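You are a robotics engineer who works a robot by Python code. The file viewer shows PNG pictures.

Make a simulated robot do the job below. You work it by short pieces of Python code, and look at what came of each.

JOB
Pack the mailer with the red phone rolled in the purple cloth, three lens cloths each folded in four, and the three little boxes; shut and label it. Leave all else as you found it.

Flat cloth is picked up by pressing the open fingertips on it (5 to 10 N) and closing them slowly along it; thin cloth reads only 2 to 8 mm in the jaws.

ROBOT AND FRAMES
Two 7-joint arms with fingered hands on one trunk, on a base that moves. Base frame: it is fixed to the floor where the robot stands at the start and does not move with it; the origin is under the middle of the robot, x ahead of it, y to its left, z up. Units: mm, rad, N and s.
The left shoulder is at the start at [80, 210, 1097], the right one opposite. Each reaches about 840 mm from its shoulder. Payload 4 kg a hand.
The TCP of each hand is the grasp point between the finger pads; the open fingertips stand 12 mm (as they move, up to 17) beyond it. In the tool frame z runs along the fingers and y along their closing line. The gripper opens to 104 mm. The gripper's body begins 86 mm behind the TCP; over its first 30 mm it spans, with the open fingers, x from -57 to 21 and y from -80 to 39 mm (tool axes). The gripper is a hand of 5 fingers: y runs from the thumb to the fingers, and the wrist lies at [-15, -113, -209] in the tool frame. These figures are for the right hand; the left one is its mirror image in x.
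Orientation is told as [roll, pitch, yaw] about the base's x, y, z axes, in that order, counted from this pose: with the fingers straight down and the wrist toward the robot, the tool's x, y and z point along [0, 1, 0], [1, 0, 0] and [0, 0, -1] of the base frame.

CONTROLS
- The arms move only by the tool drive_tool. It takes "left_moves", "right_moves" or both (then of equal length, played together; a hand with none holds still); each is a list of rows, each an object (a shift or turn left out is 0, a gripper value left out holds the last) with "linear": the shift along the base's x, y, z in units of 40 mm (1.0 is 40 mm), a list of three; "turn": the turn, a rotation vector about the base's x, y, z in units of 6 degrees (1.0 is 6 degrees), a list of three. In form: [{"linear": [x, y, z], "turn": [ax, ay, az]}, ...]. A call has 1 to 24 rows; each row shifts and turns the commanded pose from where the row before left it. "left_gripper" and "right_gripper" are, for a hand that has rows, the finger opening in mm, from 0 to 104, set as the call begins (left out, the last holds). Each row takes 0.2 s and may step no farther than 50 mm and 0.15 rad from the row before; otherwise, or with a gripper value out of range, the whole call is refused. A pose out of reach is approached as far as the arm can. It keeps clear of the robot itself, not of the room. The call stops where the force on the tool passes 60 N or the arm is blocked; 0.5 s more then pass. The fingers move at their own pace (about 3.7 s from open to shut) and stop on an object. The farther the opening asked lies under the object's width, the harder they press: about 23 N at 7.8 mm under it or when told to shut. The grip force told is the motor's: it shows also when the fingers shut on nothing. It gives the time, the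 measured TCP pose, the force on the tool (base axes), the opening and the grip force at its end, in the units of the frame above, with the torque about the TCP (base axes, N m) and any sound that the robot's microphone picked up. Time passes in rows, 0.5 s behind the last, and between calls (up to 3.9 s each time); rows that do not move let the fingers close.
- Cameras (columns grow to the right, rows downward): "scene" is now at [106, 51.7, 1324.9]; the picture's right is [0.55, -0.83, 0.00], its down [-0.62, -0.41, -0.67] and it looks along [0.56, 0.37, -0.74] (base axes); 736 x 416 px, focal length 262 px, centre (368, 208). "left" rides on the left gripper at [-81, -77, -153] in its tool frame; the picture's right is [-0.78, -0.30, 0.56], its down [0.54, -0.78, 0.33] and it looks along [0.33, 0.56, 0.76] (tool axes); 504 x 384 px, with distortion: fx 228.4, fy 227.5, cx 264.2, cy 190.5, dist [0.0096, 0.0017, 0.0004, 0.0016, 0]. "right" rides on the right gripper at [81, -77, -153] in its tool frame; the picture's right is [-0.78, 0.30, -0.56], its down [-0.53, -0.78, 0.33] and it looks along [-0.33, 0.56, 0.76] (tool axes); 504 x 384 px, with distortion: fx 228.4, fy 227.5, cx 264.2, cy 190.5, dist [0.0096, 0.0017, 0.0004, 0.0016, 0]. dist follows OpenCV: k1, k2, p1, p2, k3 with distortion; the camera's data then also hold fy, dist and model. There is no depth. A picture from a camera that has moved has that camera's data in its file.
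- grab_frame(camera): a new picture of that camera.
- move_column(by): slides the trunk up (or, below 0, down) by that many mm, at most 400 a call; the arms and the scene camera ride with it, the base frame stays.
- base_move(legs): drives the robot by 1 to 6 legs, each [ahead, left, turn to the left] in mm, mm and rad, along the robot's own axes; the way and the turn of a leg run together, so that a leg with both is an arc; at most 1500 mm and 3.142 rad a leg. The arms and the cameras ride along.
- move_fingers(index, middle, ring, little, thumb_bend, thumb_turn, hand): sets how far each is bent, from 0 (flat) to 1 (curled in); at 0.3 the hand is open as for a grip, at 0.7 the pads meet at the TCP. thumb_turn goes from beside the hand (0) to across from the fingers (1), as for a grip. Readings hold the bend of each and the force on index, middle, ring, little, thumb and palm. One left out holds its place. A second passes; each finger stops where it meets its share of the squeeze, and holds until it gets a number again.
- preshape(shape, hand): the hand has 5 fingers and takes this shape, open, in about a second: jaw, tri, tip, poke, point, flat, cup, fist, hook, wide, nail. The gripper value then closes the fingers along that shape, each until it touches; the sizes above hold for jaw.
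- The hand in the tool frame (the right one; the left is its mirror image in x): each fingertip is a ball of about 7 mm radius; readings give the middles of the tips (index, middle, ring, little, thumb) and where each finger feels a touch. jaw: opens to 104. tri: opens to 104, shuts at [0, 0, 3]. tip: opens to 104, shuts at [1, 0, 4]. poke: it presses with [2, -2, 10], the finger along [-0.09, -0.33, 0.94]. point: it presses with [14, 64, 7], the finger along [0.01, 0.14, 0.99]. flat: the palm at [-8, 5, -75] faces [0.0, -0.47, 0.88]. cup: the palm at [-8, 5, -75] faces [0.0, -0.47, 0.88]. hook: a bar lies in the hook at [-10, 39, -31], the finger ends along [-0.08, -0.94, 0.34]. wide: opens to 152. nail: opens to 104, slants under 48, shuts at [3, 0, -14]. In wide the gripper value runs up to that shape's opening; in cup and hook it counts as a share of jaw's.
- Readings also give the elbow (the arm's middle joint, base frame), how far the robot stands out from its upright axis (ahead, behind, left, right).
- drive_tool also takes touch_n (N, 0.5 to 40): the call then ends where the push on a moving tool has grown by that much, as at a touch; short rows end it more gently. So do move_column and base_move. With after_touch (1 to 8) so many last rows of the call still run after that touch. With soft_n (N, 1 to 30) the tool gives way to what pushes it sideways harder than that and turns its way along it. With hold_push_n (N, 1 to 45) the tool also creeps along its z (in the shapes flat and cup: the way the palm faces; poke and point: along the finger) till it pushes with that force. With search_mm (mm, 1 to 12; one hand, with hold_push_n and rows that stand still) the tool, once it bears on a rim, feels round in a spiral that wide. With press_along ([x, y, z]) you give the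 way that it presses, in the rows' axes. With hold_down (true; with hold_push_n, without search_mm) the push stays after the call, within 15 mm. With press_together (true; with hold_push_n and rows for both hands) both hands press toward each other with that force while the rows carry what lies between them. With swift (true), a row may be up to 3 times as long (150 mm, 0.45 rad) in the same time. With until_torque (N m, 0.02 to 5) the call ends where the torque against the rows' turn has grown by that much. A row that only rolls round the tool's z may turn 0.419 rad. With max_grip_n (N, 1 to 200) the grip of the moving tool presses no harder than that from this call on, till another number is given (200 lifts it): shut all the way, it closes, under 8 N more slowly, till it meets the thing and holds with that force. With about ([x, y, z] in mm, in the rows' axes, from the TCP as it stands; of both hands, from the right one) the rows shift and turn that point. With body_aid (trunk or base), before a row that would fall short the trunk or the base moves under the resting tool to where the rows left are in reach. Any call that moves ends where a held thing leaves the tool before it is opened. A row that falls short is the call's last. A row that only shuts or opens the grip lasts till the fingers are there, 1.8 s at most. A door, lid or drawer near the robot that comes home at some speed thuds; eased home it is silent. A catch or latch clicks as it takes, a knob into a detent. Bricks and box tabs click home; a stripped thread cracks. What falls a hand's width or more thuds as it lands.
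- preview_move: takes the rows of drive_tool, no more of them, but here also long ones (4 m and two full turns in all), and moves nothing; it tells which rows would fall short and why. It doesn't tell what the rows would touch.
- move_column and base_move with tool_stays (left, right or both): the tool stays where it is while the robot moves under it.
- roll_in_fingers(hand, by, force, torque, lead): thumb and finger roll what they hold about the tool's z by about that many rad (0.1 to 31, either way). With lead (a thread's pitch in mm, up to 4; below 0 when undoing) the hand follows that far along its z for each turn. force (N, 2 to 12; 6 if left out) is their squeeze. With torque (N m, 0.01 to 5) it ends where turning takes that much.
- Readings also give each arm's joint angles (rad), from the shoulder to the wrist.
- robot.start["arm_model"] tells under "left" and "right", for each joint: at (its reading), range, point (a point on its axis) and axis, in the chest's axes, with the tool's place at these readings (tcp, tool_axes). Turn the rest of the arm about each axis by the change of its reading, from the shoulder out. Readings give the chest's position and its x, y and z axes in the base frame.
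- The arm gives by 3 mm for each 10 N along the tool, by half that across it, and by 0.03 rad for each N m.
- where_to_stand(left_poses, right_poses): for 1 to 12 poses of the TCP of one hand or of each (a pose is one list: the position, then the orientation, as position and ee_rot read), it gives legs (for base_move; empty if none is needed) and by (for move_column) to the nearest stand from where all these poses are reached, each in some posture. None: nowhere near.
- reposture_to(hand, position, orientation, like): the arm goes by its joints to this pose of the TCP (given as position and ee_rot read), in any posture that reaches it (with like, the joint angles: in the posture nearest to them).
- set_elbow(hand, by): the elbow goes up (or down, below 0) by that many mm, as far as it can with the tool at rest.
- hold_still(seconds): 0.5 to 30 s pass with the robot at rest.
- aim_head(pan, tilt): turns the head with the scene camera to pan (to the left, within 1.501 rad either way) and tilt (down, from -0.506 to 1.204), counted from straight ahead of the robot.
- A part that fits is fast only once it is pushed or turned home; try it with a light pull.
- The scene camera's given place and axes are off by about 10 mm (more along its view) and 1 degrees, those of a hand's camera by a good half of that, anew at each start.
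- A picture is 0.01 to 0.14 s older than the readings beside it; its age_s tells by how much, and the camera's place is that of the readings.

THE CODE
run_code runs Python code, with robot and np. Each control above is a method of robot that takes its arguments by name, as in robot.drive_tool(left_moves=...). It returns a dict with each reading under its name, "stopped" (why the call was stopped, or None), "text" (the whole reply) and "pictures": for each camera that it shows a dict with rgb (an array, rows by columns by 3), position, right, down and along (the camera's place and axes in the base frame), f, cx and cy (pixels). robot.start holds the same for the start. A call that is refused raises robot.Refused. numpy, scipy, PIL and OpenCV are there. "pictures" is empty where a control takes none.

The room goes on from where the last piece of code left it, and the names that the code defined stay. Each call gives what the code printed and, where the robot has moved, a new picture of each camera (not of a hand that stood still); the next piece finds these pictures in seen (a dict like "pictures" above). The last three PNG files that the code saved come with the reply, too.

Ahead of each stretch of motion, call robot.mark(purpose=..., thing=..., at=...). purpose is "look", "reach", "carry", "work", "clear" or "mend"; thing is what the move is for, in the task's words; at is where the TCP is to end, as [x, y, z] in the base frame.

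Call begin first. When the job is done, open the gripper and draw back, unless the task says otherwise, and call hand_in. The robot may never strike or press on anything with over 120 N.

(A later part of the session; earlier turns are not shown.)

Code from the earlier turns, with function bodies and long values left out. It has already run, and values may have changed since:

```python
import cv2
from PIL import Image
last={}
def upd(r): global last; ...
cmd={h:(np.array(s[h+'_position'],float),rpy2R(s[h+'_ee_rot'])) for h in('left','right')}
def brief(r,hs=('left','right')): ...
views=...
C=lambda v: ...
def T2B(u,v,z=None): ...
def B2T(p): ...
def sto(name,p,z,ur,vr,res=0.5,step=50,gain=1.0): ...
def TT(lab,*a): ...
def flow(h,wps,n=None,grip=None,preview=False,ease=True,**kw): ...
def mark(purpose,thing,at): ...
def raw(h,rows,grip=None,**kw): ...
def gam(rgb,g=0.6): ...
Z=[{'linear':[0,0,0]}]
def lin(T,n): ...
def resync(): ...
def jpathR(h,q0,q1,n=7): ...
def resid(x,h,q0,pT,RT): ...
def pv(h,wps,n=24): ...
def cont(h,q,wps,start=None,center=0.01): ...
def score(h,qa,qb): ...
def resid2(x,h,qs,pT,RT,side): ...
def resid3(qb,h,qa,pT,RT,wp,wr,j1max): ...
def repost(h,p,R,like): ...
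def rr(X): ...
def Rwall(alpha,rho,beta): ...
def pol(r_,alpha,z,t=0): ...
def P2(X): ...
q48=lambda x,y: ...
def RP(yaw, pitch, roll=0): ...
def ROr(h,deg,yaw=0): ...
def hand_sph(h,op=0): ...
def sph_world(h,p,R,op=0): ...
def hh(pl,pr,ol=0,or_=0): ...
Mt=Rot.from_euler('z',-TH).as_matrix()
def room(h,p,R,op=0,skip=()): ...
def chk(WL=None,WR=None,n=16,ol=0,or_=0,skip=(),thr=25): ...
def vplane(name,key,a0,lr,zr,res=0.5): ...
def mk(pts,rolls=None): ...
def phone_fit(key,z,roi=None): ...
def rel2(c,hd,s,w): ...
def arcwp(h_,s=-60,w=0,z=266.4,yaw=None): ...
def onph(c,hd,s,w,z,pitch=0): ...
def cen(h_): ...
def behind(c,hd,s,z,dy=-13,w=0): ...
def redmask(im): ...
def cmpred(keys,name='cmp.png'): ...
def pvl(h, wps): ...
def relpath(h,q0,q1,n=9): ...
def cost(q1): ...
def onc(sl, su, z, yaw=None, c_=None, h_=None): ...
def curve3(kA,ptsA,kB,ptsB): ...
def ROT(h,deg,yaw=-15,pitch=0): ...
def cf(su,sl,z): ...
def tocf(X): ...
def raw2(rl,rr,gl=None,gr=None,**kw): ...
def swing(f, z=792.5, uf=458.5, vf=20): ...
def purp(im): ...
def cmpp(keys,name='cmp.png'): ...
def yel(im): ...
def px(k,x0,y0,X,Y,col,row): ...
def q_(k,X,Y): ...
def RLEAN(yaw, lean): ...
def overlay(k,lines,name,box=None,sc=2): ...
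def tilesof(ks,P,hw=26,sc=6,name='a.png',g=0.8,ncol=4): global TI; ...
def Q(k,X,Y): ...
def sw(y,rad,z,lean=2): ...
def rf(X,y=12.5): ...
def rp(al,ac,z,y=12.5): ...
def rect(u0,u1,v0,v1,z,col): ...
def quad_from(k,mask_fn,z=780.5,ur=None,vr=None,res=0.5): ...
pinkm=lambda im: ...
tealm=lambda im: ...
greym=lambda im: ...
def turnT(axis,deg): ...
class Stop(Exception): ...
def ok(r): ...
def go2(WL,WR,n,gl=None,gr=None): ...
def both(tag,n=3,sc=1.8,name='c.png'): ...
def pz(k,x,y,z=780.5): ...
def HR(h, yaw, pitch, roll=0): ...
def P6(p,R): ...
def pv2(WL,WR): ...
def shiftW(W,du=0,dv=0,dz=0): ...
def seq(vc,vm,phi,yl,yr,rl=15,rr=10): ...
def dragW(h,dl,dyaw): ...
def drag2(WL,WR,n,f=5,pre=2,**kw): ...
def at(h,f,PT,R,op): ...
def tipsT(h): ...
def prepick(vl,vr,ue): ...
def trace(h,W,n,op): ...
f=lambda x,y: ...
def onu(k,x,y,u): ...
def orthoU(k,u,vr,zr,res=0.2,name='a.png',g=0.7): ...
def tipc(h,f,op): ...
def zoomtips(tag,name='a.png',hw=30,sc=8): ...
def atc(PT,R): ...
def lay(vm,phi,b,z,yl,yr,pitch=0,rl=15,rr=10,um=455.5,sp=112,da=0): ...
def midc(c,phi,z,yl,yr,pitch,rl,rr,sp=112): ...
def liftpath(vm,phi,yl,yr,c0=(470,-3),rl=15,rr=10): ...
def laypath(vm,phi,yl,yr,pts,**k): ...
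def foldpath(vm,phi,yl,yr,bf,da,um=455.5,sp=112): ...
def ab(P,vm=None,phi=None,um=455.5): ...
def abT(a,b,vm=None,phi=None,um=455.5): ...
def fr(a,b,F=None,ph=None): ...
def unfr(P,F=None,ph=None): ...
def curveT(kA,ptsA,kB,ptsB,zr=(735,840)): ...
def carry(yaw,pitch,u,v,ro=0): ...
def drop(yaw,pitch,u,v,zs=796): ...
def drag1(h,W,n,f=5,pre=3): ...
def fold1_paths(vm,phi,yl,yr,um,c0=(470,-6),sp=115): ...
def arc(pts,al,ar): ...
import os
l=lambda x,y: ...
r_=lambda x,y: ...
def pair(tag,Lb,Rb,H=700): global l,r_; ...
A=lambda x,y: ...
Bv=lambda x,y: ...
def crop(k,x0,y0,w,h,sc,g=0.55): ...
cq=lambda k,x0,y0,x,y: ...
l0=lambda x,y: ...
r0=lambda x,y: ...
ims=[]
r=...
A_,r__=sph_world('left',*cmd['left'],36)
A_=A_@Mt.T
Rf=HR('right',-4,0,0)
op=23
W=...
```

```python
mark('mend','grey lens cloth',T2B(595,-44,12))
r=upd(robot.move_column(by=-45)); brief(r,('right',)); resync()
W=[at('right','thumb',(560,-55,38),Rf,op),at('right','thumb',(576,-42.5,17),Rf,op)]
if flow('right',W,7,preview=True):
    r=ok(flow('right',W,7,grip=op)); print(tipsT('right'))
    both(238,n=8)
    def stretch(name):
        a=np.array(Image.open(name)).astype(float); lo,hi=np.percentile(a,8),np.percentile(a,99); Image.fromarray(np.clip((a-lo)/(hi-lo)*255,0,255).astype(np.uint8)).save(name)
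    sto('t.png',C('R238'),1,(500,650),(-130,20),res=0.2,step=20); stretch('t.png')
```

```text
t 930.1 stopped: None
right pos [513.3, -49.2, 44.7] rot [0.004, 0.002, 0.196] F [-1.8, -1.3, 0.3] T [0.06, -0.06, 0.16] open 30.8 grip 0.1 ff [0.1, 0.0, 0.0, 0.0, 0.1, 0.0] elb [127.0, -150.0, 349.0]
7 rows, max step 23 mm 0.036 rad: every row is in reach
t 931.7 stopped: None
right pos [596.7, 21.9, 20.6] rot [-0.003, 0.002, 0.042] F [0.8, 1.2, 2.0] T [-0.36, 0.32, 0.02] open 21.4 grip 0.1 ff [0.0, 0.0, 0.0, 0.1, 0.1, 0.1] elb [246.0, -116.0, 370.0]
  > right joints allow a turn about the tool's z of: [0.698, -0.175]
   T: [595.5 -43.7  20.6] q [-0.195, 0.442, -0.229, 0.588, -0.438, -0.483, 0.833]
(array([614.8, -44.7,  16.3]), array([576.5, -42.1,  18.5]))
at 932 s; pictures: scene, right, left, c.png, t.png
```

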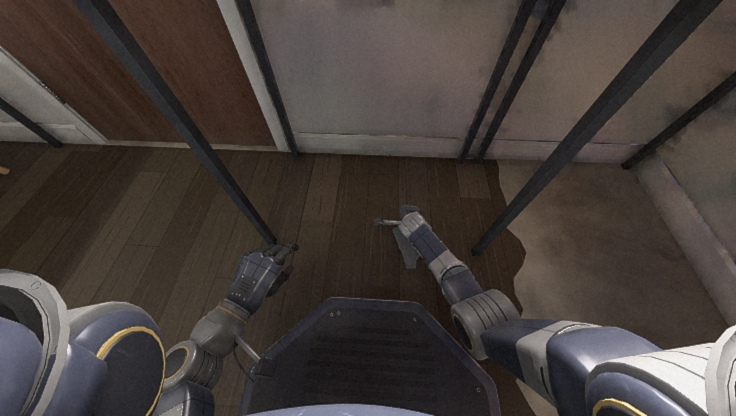

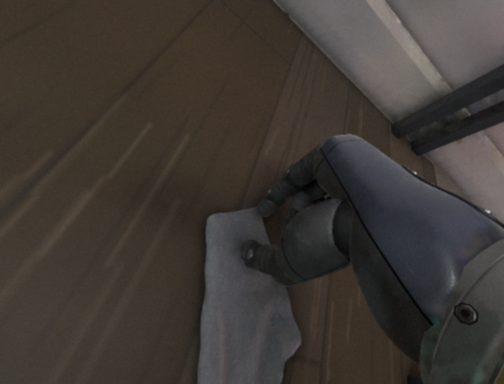

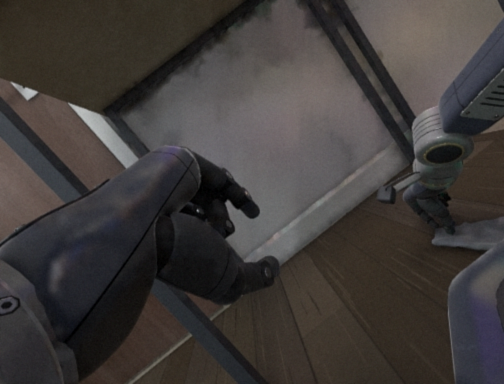

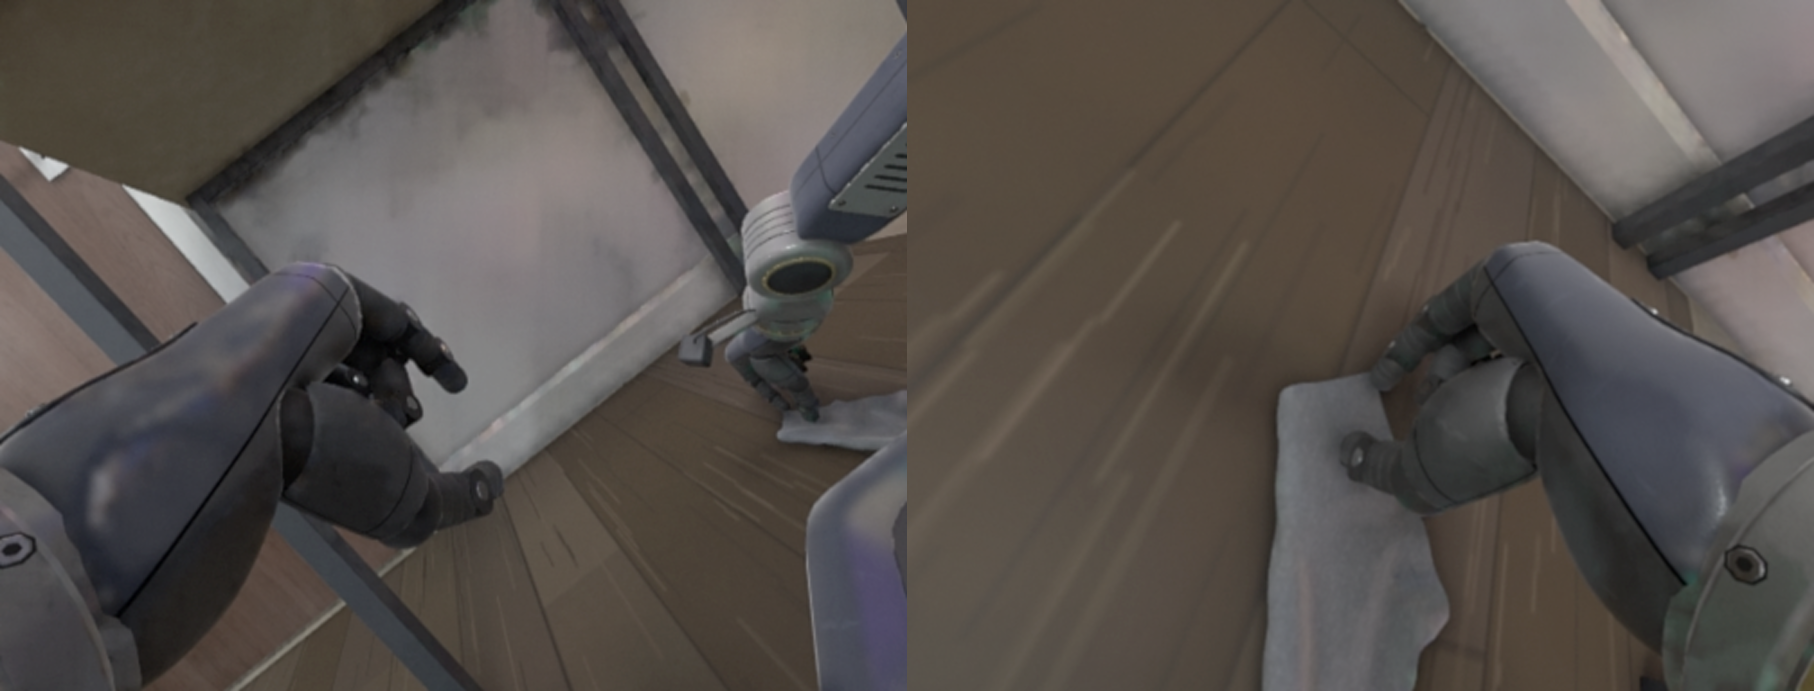

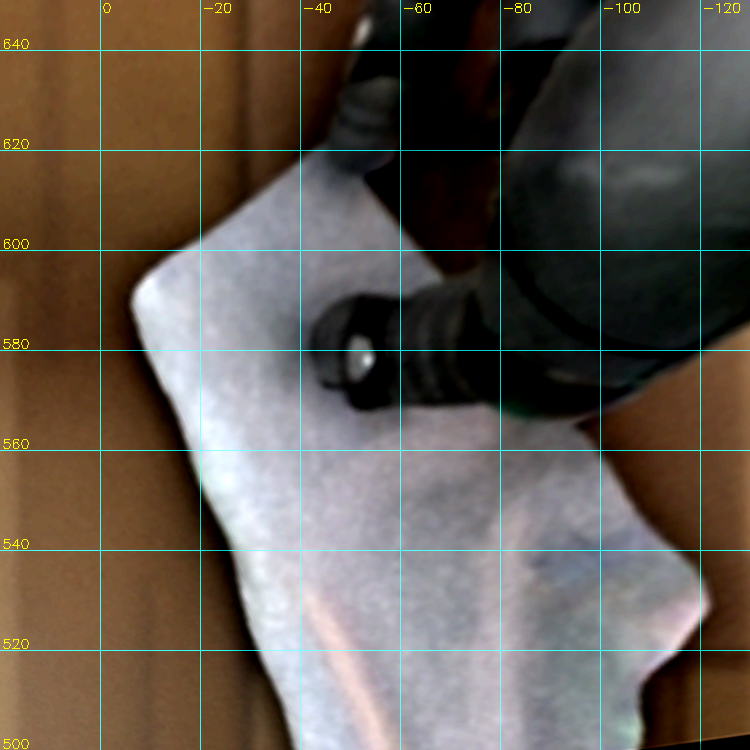

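```python
import inspect
both(239)
Image.fromarray(cv2.resize(gam(views['S239'][1]['rgb'],0.7),None,fx=2,fy=2,interpolation=cv2.INTER_CUBIC)).save('s.png')
print(tipsT('right'),B2T(last['right_position']),last['right_opening'])
import linecache
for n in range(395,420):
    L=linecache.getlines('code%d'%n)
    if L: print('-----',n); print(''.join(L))
```

```text
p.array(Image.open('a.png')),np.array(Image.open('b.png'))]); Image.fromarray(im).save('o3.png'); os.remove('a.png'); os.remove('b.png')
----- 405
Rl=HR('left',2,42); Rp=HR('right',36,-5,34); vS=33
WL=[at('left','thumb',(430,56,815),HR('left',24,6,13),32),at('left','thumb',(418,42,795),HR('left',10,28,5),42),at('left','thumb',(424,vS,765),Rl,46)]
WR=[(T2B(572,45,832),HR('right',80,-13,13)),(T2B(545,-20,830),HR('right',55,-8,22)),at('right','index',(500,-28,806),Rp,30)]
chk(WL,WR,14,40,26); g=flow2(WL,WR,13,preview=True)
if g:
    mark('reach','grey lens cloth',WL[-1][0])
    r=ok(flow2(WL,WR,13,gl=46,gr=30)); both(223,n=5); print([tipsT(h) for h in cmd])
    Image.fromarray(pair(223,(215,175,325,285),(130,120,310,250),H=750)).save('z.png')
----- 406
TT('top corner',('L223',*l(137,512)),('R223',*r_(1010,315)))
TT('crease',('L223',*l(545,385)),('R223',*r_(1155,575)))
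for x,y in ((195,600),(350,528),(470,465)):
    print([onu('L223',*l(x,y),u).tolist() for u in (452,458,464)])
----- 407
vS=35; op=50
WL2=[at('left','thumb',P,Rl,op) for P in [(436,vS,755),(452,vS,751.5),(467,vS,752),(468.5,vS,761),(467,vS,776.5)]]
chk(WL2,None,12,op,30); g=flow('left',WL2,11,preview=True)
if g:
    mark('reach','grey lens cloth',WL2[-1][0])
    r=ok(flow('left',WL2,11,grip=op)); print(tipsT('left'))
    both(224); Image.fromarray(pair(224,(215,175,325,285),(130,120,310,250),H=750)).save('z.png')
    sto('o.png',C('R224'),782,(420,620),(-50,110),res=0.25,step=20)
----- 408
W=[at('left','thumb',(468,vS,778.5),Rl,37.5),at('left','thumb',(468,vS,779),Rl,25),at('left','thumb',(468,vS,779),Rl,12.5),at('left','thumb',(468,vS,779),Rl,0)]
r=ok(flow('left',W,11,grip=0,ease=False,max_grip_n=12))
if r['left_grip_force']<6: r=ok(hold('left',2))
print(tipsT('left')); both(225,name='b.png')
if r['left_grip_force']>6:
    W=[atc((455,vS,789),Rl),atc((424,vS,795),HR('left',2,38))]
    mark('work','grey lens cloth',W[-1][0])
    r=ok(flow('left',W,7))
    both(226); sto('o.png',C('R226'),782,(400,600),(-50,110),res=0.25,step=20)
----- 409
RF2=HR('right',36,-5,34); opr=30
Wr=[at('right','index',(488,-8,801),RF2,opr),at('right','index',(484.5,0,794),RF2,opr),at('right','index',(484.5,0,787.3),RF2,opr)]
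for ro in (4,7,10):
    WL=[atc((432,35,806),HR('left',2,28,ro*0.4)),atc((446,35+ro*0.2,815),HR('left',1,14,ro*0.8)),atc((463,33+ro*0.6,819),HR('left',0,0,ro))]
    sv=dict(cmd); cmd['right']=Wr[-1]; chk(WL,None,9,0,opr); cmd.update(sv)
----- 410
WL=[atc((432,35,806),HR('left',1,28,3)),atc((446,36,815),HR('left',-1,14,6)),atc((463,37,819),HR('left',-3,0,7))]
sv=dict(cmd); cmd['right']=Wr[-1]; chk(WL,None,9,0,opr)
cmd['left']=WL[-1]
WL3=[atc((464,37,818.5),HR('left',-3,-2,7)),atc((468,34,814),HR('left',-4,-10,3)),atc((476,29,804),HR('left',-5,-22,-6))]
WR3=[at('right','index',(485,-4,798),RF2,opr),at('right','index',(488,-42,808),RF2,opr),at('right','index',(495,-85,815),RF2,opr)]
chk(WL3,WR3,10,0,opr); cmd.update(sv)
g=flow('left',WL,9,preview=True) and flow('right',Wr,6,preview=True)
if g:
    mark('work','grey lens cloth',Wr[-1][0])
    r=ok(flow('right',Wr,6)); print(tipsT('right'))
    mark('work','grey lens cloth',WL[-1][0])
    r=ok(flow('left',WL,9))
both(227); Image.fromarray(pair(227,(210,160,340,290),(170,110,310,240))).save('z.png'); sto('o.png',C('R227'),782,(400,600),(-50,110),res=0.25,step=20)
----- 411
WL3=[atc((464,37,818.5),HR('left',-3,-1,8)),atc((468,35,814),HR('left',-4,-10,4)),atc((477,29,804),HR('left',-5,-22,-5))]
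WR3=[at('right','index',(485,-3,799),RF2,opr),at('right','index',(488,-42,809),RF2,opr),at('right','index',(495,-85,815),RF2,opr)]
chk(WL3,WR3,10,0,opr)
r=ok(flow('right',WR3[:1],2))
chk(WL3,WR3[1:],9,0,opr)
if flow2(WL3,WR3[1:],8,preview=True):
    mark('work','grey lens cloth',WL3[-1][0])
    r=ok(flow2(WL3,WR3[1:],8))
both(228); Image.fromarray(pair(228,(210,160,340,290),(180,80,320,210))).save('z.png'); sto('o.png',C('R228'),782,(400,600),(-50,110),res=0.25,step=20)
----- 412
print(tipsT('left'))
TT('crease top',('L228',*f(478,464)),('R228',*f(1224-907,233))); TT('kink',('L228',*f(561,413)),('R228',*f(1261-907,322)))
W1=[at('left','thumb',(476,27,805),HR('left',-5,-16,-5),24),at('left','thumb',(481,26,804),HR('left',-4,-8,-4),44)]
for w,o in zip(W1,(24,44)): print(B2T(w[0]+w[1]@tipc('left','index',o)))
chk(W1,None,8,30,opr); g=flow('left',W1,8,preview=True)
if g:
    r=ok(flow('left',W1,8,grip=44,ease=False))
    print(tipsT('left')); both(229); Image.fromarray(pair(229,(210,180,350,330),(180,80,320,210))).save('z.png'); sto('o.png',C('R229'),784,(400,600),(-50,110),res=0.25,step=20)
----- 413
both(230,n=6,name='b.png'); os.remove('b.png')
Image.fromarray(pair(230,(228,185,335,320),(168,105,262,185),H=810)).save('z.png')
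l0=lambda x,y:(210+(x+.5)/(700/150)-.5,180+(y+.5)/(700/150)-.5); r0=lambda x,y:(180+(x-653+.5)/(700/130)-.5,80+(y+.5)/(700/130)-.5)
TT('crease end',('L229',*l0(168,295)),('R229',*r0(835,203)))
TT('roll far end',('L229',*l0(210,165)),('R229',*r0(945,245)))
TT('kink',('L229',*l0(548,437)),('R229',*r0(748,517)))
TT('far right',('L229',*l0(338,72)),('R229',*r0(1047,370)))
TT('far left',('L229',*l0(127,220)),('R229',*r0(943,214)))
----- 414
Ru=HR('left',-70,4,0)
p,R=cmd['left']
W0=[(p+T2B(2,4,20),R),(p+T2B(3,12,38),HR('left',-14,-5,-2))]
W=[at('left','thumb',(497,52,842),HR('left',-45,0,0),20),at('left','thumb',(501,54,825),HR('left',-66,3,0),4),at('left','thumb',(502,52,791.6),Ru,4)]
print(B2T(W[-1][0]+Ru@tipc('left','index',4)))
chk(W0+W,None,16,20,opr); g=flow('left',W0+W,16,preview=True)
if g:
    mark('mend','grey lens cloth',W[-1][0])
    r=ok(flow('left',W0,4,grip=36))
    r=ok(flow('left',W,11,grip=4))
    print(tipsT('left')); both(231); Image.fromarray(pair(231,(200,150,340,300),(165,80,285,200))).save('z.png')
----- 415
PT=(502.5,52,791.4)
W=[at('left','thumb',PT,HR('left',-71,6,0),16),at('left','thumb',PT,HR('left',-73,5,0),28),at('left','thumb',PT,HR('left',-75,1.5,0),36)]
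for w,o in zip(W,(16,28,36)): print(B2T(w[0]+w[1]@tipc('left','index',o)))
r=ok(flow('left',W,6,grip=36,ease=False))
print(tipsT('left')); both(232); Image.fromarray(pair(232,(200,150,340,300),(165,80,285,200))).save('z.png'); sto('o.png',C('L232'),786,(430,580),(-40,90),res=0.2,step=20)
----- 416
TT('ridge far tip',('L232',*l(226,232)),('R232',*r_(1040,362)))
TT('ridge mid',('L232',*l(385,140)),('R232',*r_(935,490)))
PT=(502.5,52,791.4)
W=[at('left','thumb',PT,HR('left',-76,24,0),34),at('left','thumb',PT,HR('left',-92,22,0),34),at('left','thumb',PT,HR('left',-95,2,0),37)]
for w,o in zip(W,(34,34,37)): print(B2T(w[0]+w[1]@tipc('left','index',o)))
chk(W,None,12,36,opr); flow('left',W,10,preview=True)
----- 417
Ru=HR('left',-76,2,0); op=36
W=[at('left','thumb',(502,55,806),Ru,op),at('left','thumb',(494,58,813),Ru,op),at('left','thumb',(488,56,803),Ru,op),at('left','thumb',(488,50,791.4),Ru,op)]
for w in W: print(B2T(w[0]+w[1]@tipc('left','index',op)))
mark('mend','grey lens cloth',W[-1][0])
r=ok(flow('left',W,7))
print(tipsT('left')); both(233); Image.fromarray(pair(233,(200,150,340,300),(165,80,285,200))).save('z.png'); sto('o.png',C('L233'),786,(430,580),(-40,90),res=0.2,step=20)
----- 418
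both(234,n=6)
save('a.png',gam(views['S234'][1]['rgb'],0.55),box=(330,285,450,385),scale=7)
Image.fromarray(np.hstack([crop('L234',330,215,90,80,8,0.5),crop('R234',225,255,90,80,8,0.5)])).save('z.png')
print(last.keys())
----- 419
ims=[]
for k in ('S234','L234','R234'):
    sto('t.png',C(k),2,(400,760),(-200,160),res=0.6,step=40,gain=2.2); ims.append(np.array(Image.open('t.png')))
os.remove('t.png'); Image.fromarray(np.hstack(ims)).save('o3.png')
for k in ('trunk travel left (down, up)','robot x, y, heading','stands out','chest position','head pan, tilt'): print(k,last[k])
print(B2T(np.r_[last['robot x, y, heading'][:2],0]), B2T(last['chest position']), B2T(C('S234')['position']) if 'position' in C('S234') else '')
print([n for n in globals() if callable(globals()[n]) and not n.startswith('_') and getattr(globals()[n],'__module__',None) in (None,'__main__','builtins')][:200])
at 932 s; pictures: c.png, s.png
```

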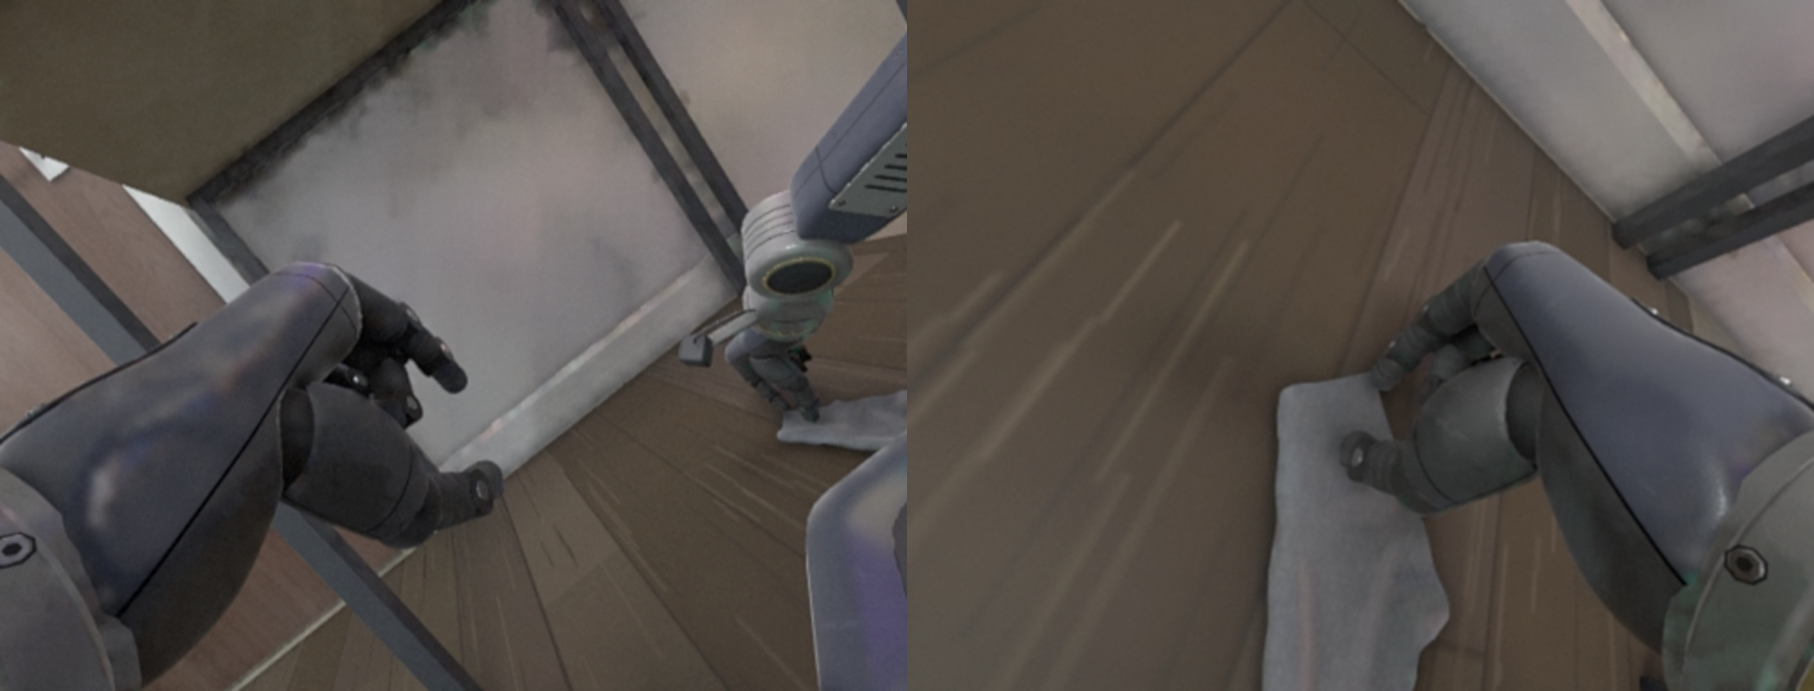

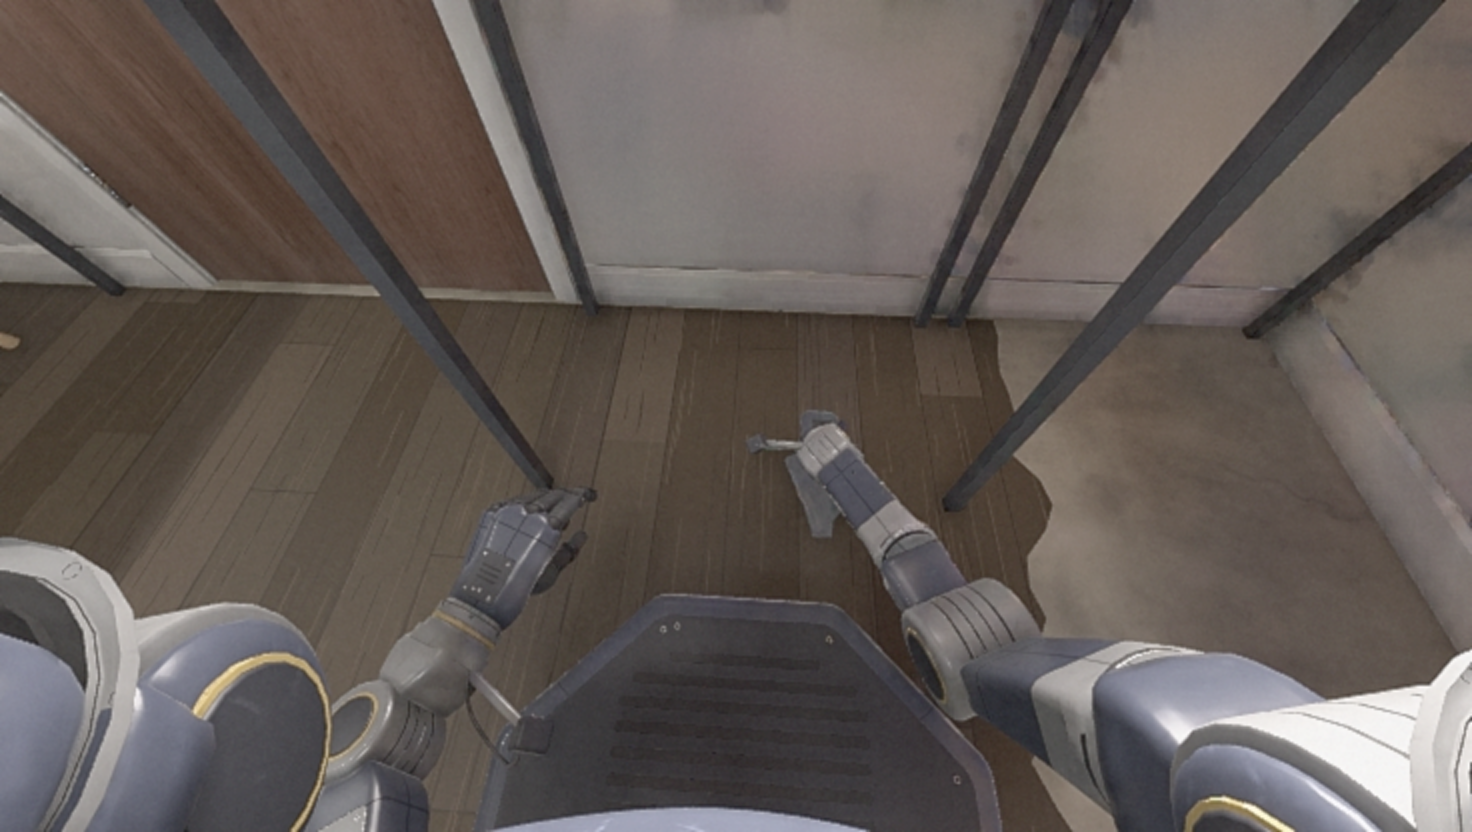

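```python
print(tipsT('right'),B2T(last['right_position']),last['right_opening'])
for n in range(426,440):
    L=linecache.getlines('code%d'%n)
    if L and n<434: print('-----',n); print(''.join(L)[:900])
sto('o.png',C('R239'),2,(520,680),(-120,40),res=0.2,step=20,gain=2.0)
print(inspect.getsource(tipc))
```

```text
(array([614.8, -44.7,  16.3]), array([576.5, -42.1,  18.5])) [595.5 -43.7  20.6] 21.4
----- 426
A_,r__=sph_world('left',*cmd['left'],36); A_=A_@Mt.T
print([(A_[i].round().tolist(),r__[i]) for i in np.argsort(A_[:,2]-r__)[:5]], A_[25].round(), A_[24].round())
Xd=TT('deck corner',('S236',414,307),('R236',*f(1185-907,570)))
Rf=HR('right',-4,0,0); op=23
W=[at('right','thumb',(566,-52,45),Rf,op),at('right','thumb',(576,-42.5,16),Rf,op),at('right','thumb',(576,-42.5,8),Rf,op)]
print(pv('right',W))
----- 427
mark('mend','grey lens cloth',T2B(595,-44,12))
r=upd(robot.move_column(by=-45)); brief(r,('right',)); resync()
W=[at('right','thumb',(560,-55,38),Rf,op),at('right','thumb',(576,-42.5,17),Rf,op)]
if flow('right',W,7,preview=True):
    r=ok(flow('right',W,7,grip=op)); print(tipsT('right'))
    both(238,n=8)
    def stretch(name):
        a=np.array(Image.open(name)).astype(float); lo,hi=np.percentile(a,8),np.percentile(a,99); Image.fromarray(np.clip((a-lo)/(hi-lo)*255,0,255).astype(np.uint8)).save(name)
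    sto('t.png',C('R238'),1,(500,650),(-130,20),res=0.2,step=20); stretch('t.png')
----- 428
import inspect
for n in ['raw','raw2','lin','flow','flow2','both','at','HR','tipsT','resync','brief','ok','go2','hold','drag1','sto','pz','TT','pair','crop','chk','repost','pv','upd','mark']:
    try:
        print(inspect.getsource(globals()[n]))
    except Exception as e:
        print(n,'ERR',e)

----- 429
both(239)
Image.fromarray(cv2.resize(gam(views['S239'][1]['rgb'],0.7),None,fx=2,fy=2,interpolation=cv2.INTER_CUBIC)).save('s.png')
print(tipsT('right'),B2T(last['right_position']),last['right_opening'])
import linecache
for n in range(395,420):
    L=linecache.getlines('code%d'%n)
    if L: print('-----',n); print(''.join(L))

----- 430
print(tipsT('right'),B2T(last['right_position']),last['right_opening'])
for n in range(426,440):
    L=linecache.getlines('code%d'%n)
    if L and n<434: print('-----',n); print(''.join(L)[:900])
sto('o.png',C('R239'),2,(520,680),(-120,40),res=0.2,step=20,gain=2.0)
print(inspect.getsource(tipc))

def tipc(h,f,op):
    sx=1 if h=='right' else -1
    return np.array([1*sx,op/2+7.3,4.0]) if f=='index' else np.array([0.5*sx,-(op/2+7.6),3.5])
at 932 s; pictures: o.png
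```

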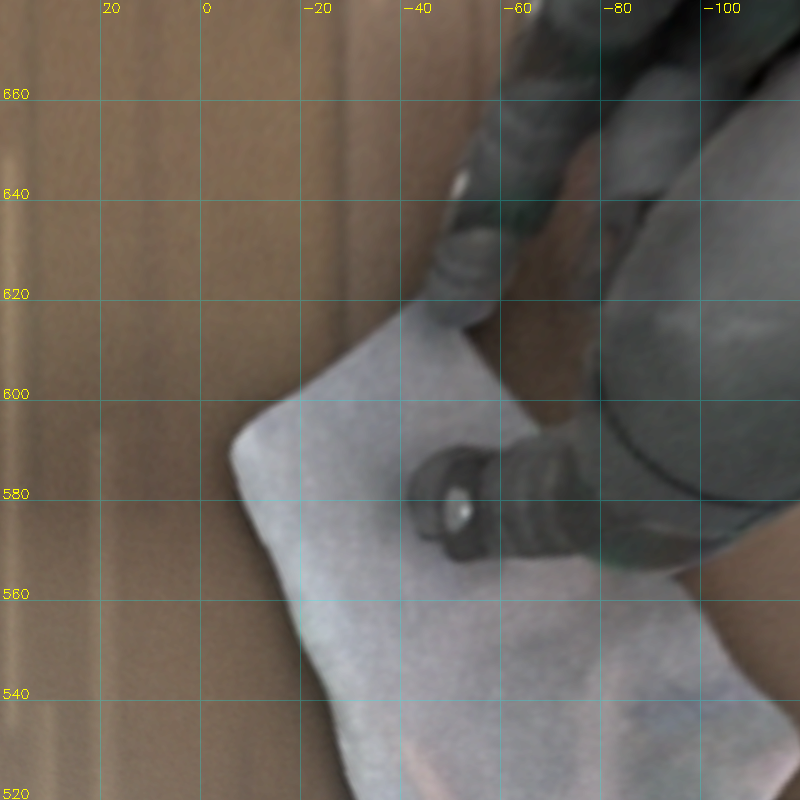

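```python
mark('mend','grey lens cloth',T2B(592.5,-43.5,11))
r=ok(raw('right',lin((-3,0.3,-4),1)+lin((0,0,-5),2)+Z*3,hold_push_n=7,press_along=[0,0,-1])); resync()
print(tipsT('right'))
both(240); sto('o.png',C('R240'),2,(520,680),(-120,40),res=0.2,step=20,gain=2.0)
```

```text
t 933.2 stopped: None
right pos [594.1, 21.8, 12.9] rot [-0.002, 0.002, 0.044] F [-2.1, -1.2, 5.3] T [0.04, 0.06, 0.26] open 21.8 grip 0.1 ff [0.0, 0.1, 0.0, 0.1, 0.0, 0.1] elb [248.0, -115.0, 371.0]
  > right joints allow a turn about the tool's z of: [0.698, 0.0]
   tips [[0.3, 19.3, 4.3], [-8.6, -3.5, -46.9], [-25.3, -6.4, -55.0], [-36.5, -8.2, -61.2], [0.2, -19.9, 3.6]] touch None 
   T: [592.9 -43.5  12.9]
(array([612.2, -44.5,   8.6]), array([573.1, -42. ,   9.3]))
at 933 s; pictures: scene, right, c.png, o.png
```

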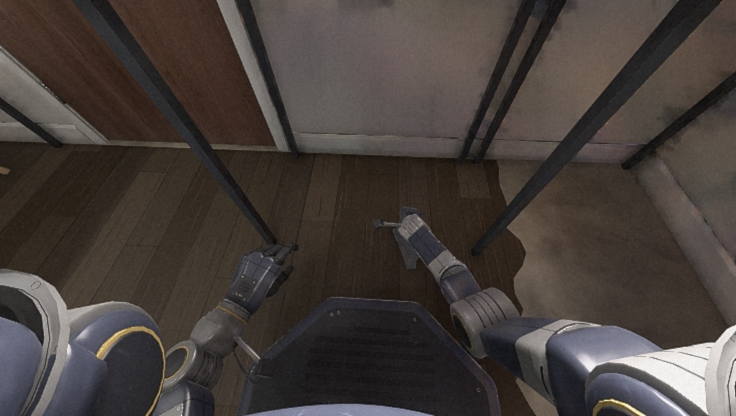

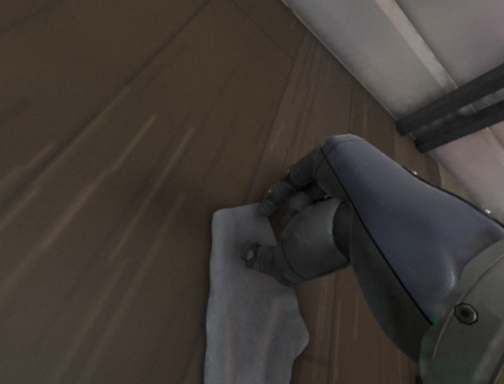

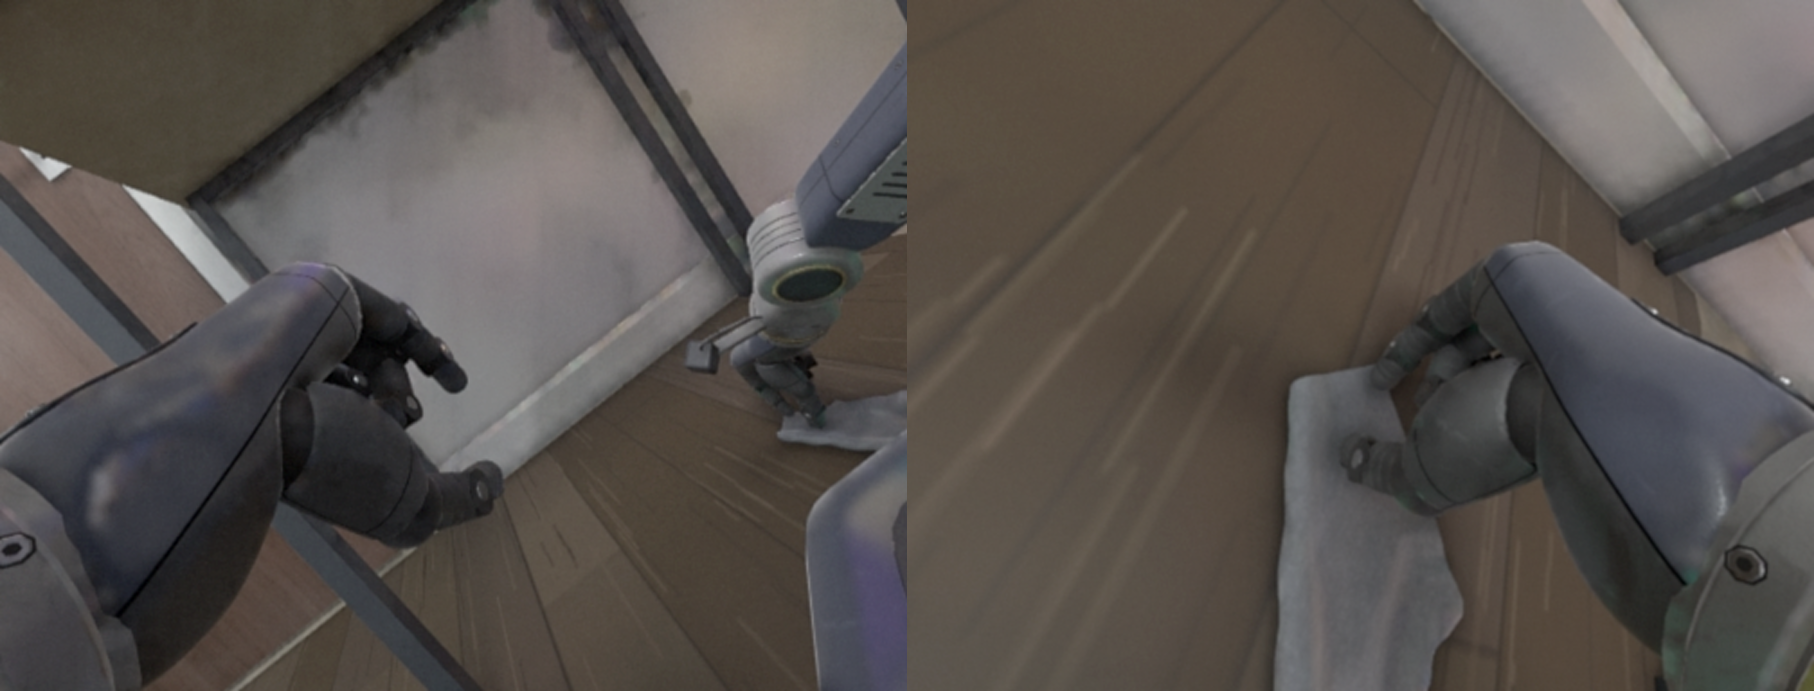

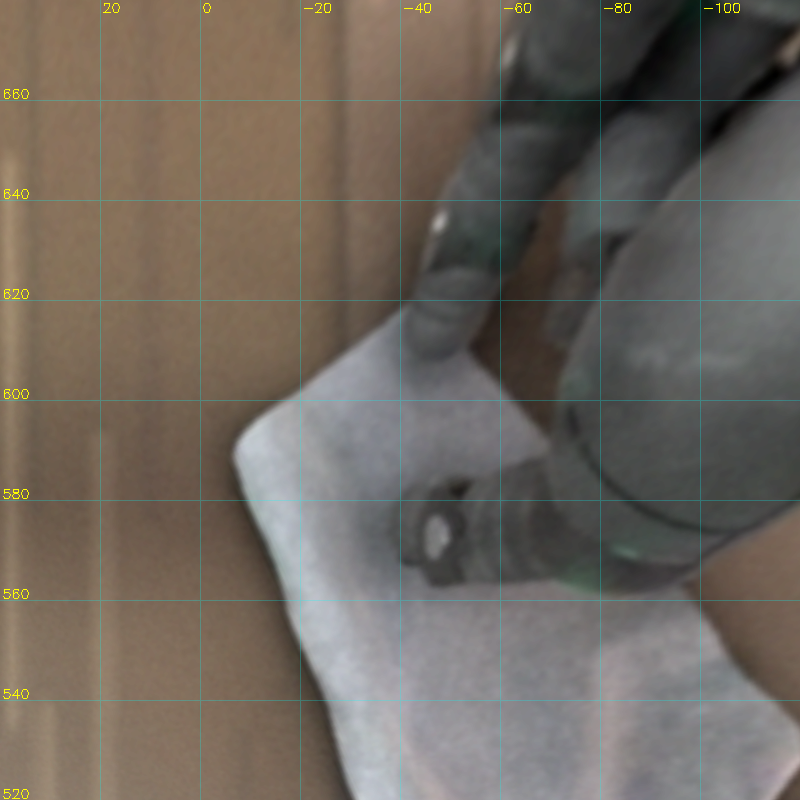

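```python
r=ok(raw('right',lin((0,0,-2),1)+Z*3,hold_push_n=8,press_along=[0,0,-1])); resync()
print(tipsT('right'))
```

```text
t 934.5 stopped: None
right pos [593.8, 22.1, 12.2] rot [-0.003, 0.003, 0.042] F [-2.7, -1.0, 8.1] T [-0.02, 0.4, 0.2] open 24.3 grip 9.7 ff [0.0, 0.1, 0.0, 0.0, 0.1, 0.1] elb [248.0, -114.0, 371.0]
  > right joints allow a turn about the tool's z of: [0.524, 0.0]
   tips [[1.3, 14.9, 3.4], [-9.2, -4.1, -47.8], [-25.1, -6.7, -55.8], [-36.0, -8.1, -62.8], [0.6, -17.0, 2.6]] touch None 
   T: [592.6 -43.2  12.2]
(array([607.6, -42.9,   8.8]), array([575.7, -41.4,   9.6]))
at 935 s; pictures: scene
```

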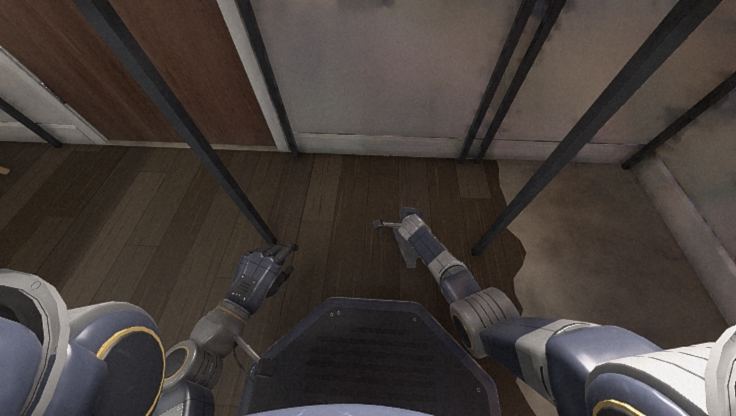

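```python
r=ok(raw('right',lin((-7,0.5,0),7)+Z*5,grip=0,hold_push_n=7,press_along=[0,0,-1],max_grip_n=12)); resync()
print(tipsT('right'))
both(241); Image.fromarray(crop('R241',180,150,160,160,5)).save('z.png')
```

```text
t 937.9 stopped: None
right pos [589.2, 22.1, 10.8] rot [0.0, -0.005, 0.044] F [1.6, 1.3, 6.8] T [-0.33, 0.04, -0.02] open 8.4 grip 11.9 ff [0.0, 0.0, 0.0, 0.1, 0.0, 0.0] elb [243.0, -116.0, 369.0]
  > right joints allow a turn about the tool's z of: [0.698, 0.0]
   tips [[2.1, 5.9, 2.3], [-8.2, -1.8, -59.1], [-25.5, -4.0, -65.3], [-37.0, -5.4, -71.4], [-0.3, -4.2, -0.3]] touch None 
   T: [588.1 -42.7  10.8]
(array([594.1, -41. ,   8.5]), array([583.9, -42.7,  11.1]))
at 938 s; pictures: scene, right, c.png, z.png
```

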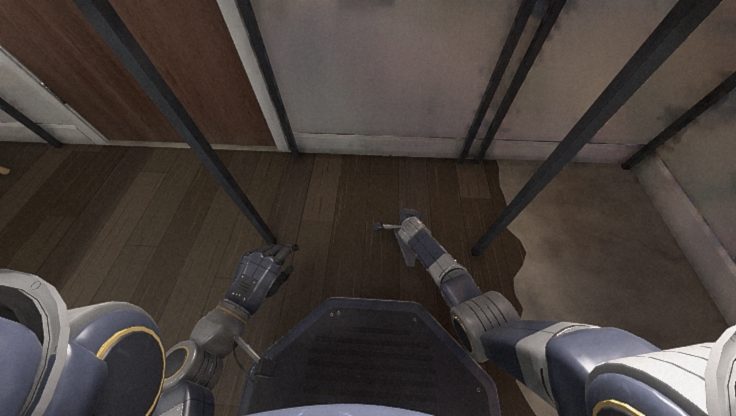

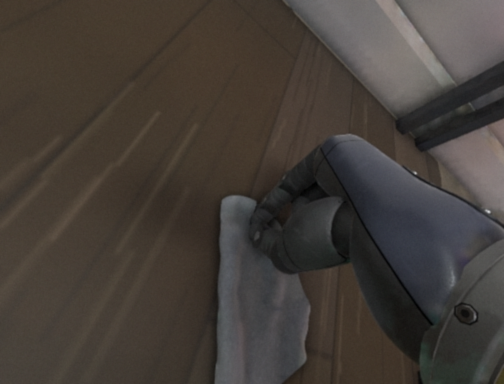

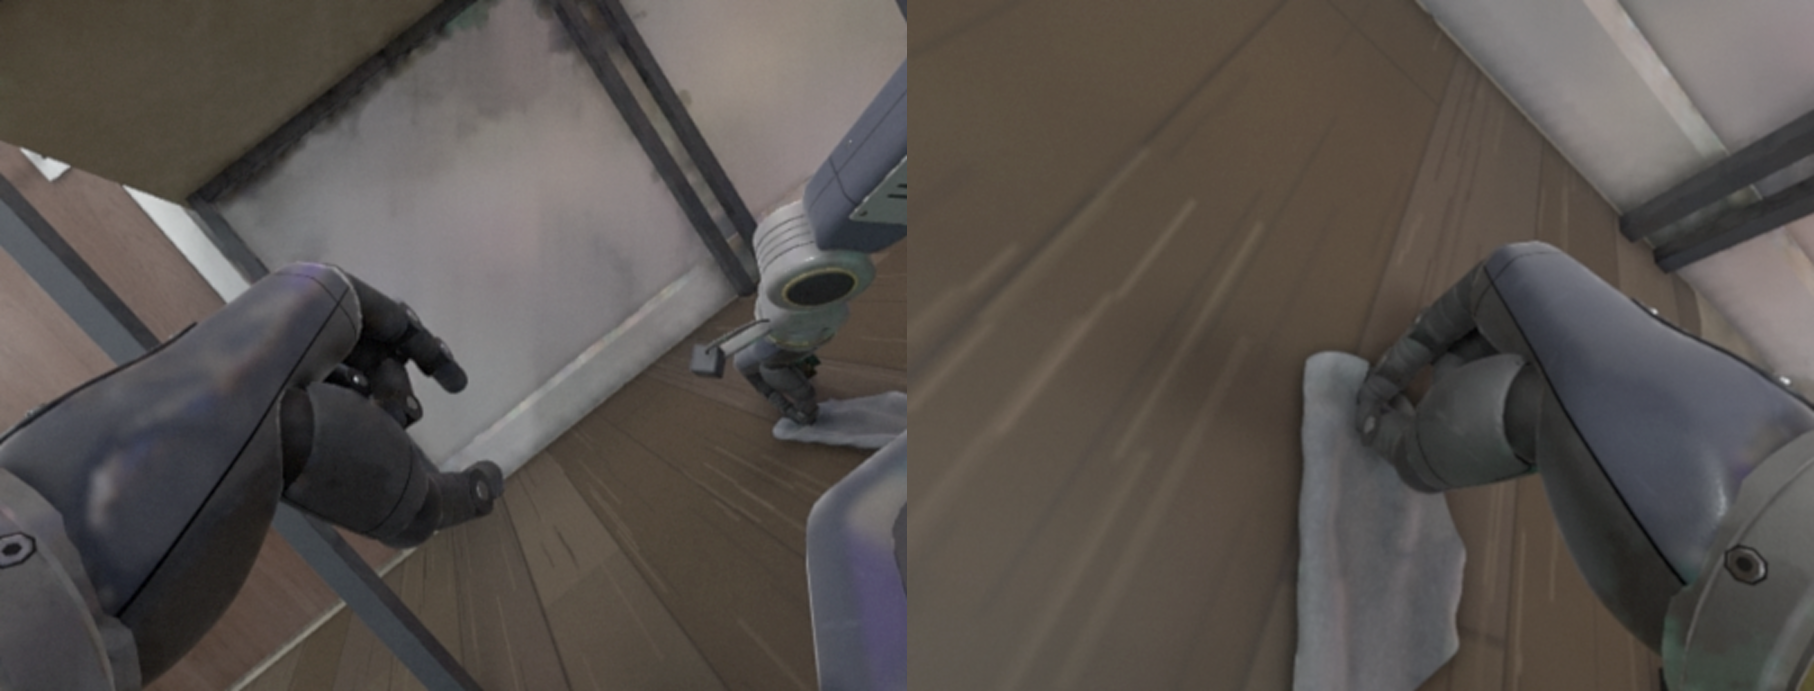

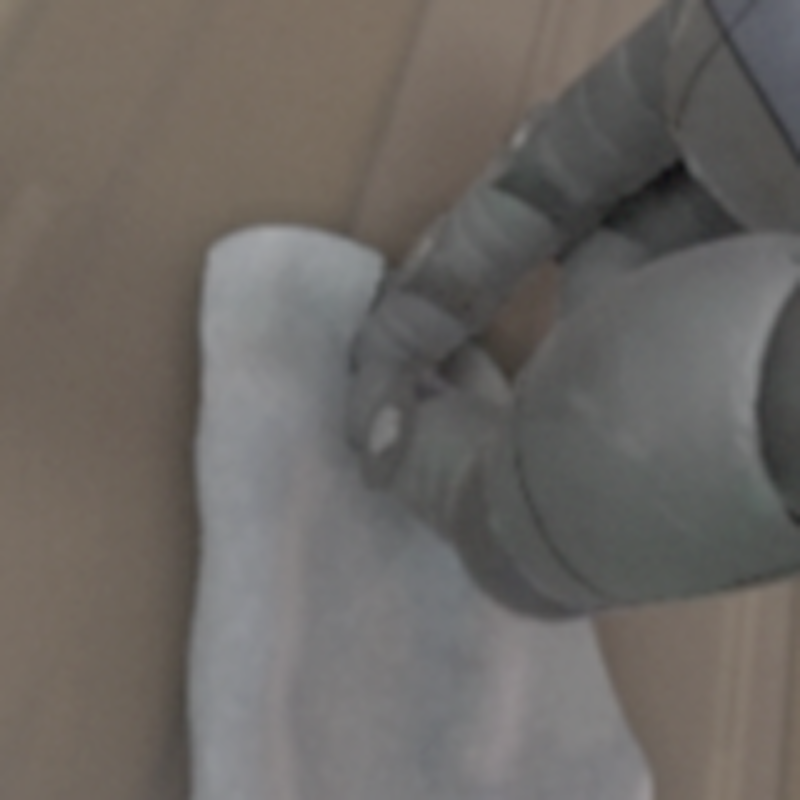

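```python
p,R=cmd['right']
r=ok(flow('right',[(p+T2B(-3,0,10),Rf),(p+T2B(-10,0,28),Rf)],6))
print(tipsT('right'))
both(242); Image.fromarray(np.hstack([crop('R242',180,150,160,160,5),crop('L242',400,170,104,104,800/104)])).save('z.png')
```

```text
t 939.0 stopped: stopped in row 5 (right hand): the held thing left the tool; the commanded pose is now the measured one
right pos [578.2, 20.2, 30.1] rot [-0.004, 0.002, 0.042] F [-0.2, 0.0, 0.4] T [-0.24, 0.11, 0.13] open 5.1 grip 0.0 ff [0.1, 0.0, 0.0, 0.0, 0.1, 0.0] elb [221.0, -125.0, 361.0]
  > right joints allow a turn about the tool's z of: [0.873, -0.175]
  > stopped in row 5 (right hand): the held thing left the tool; the commanded pose is now the measured one
   T: [576.9 -43.4  30.1] q [-0.183, 0.349, -0.229, 0.747, -0.417, -0.548, 0.789]
(array([585. , -41.7,  25.8]), array([571.1, -42.7,  27.9]))
at 939 s; pictures: scene, right, c.png, z.png
```

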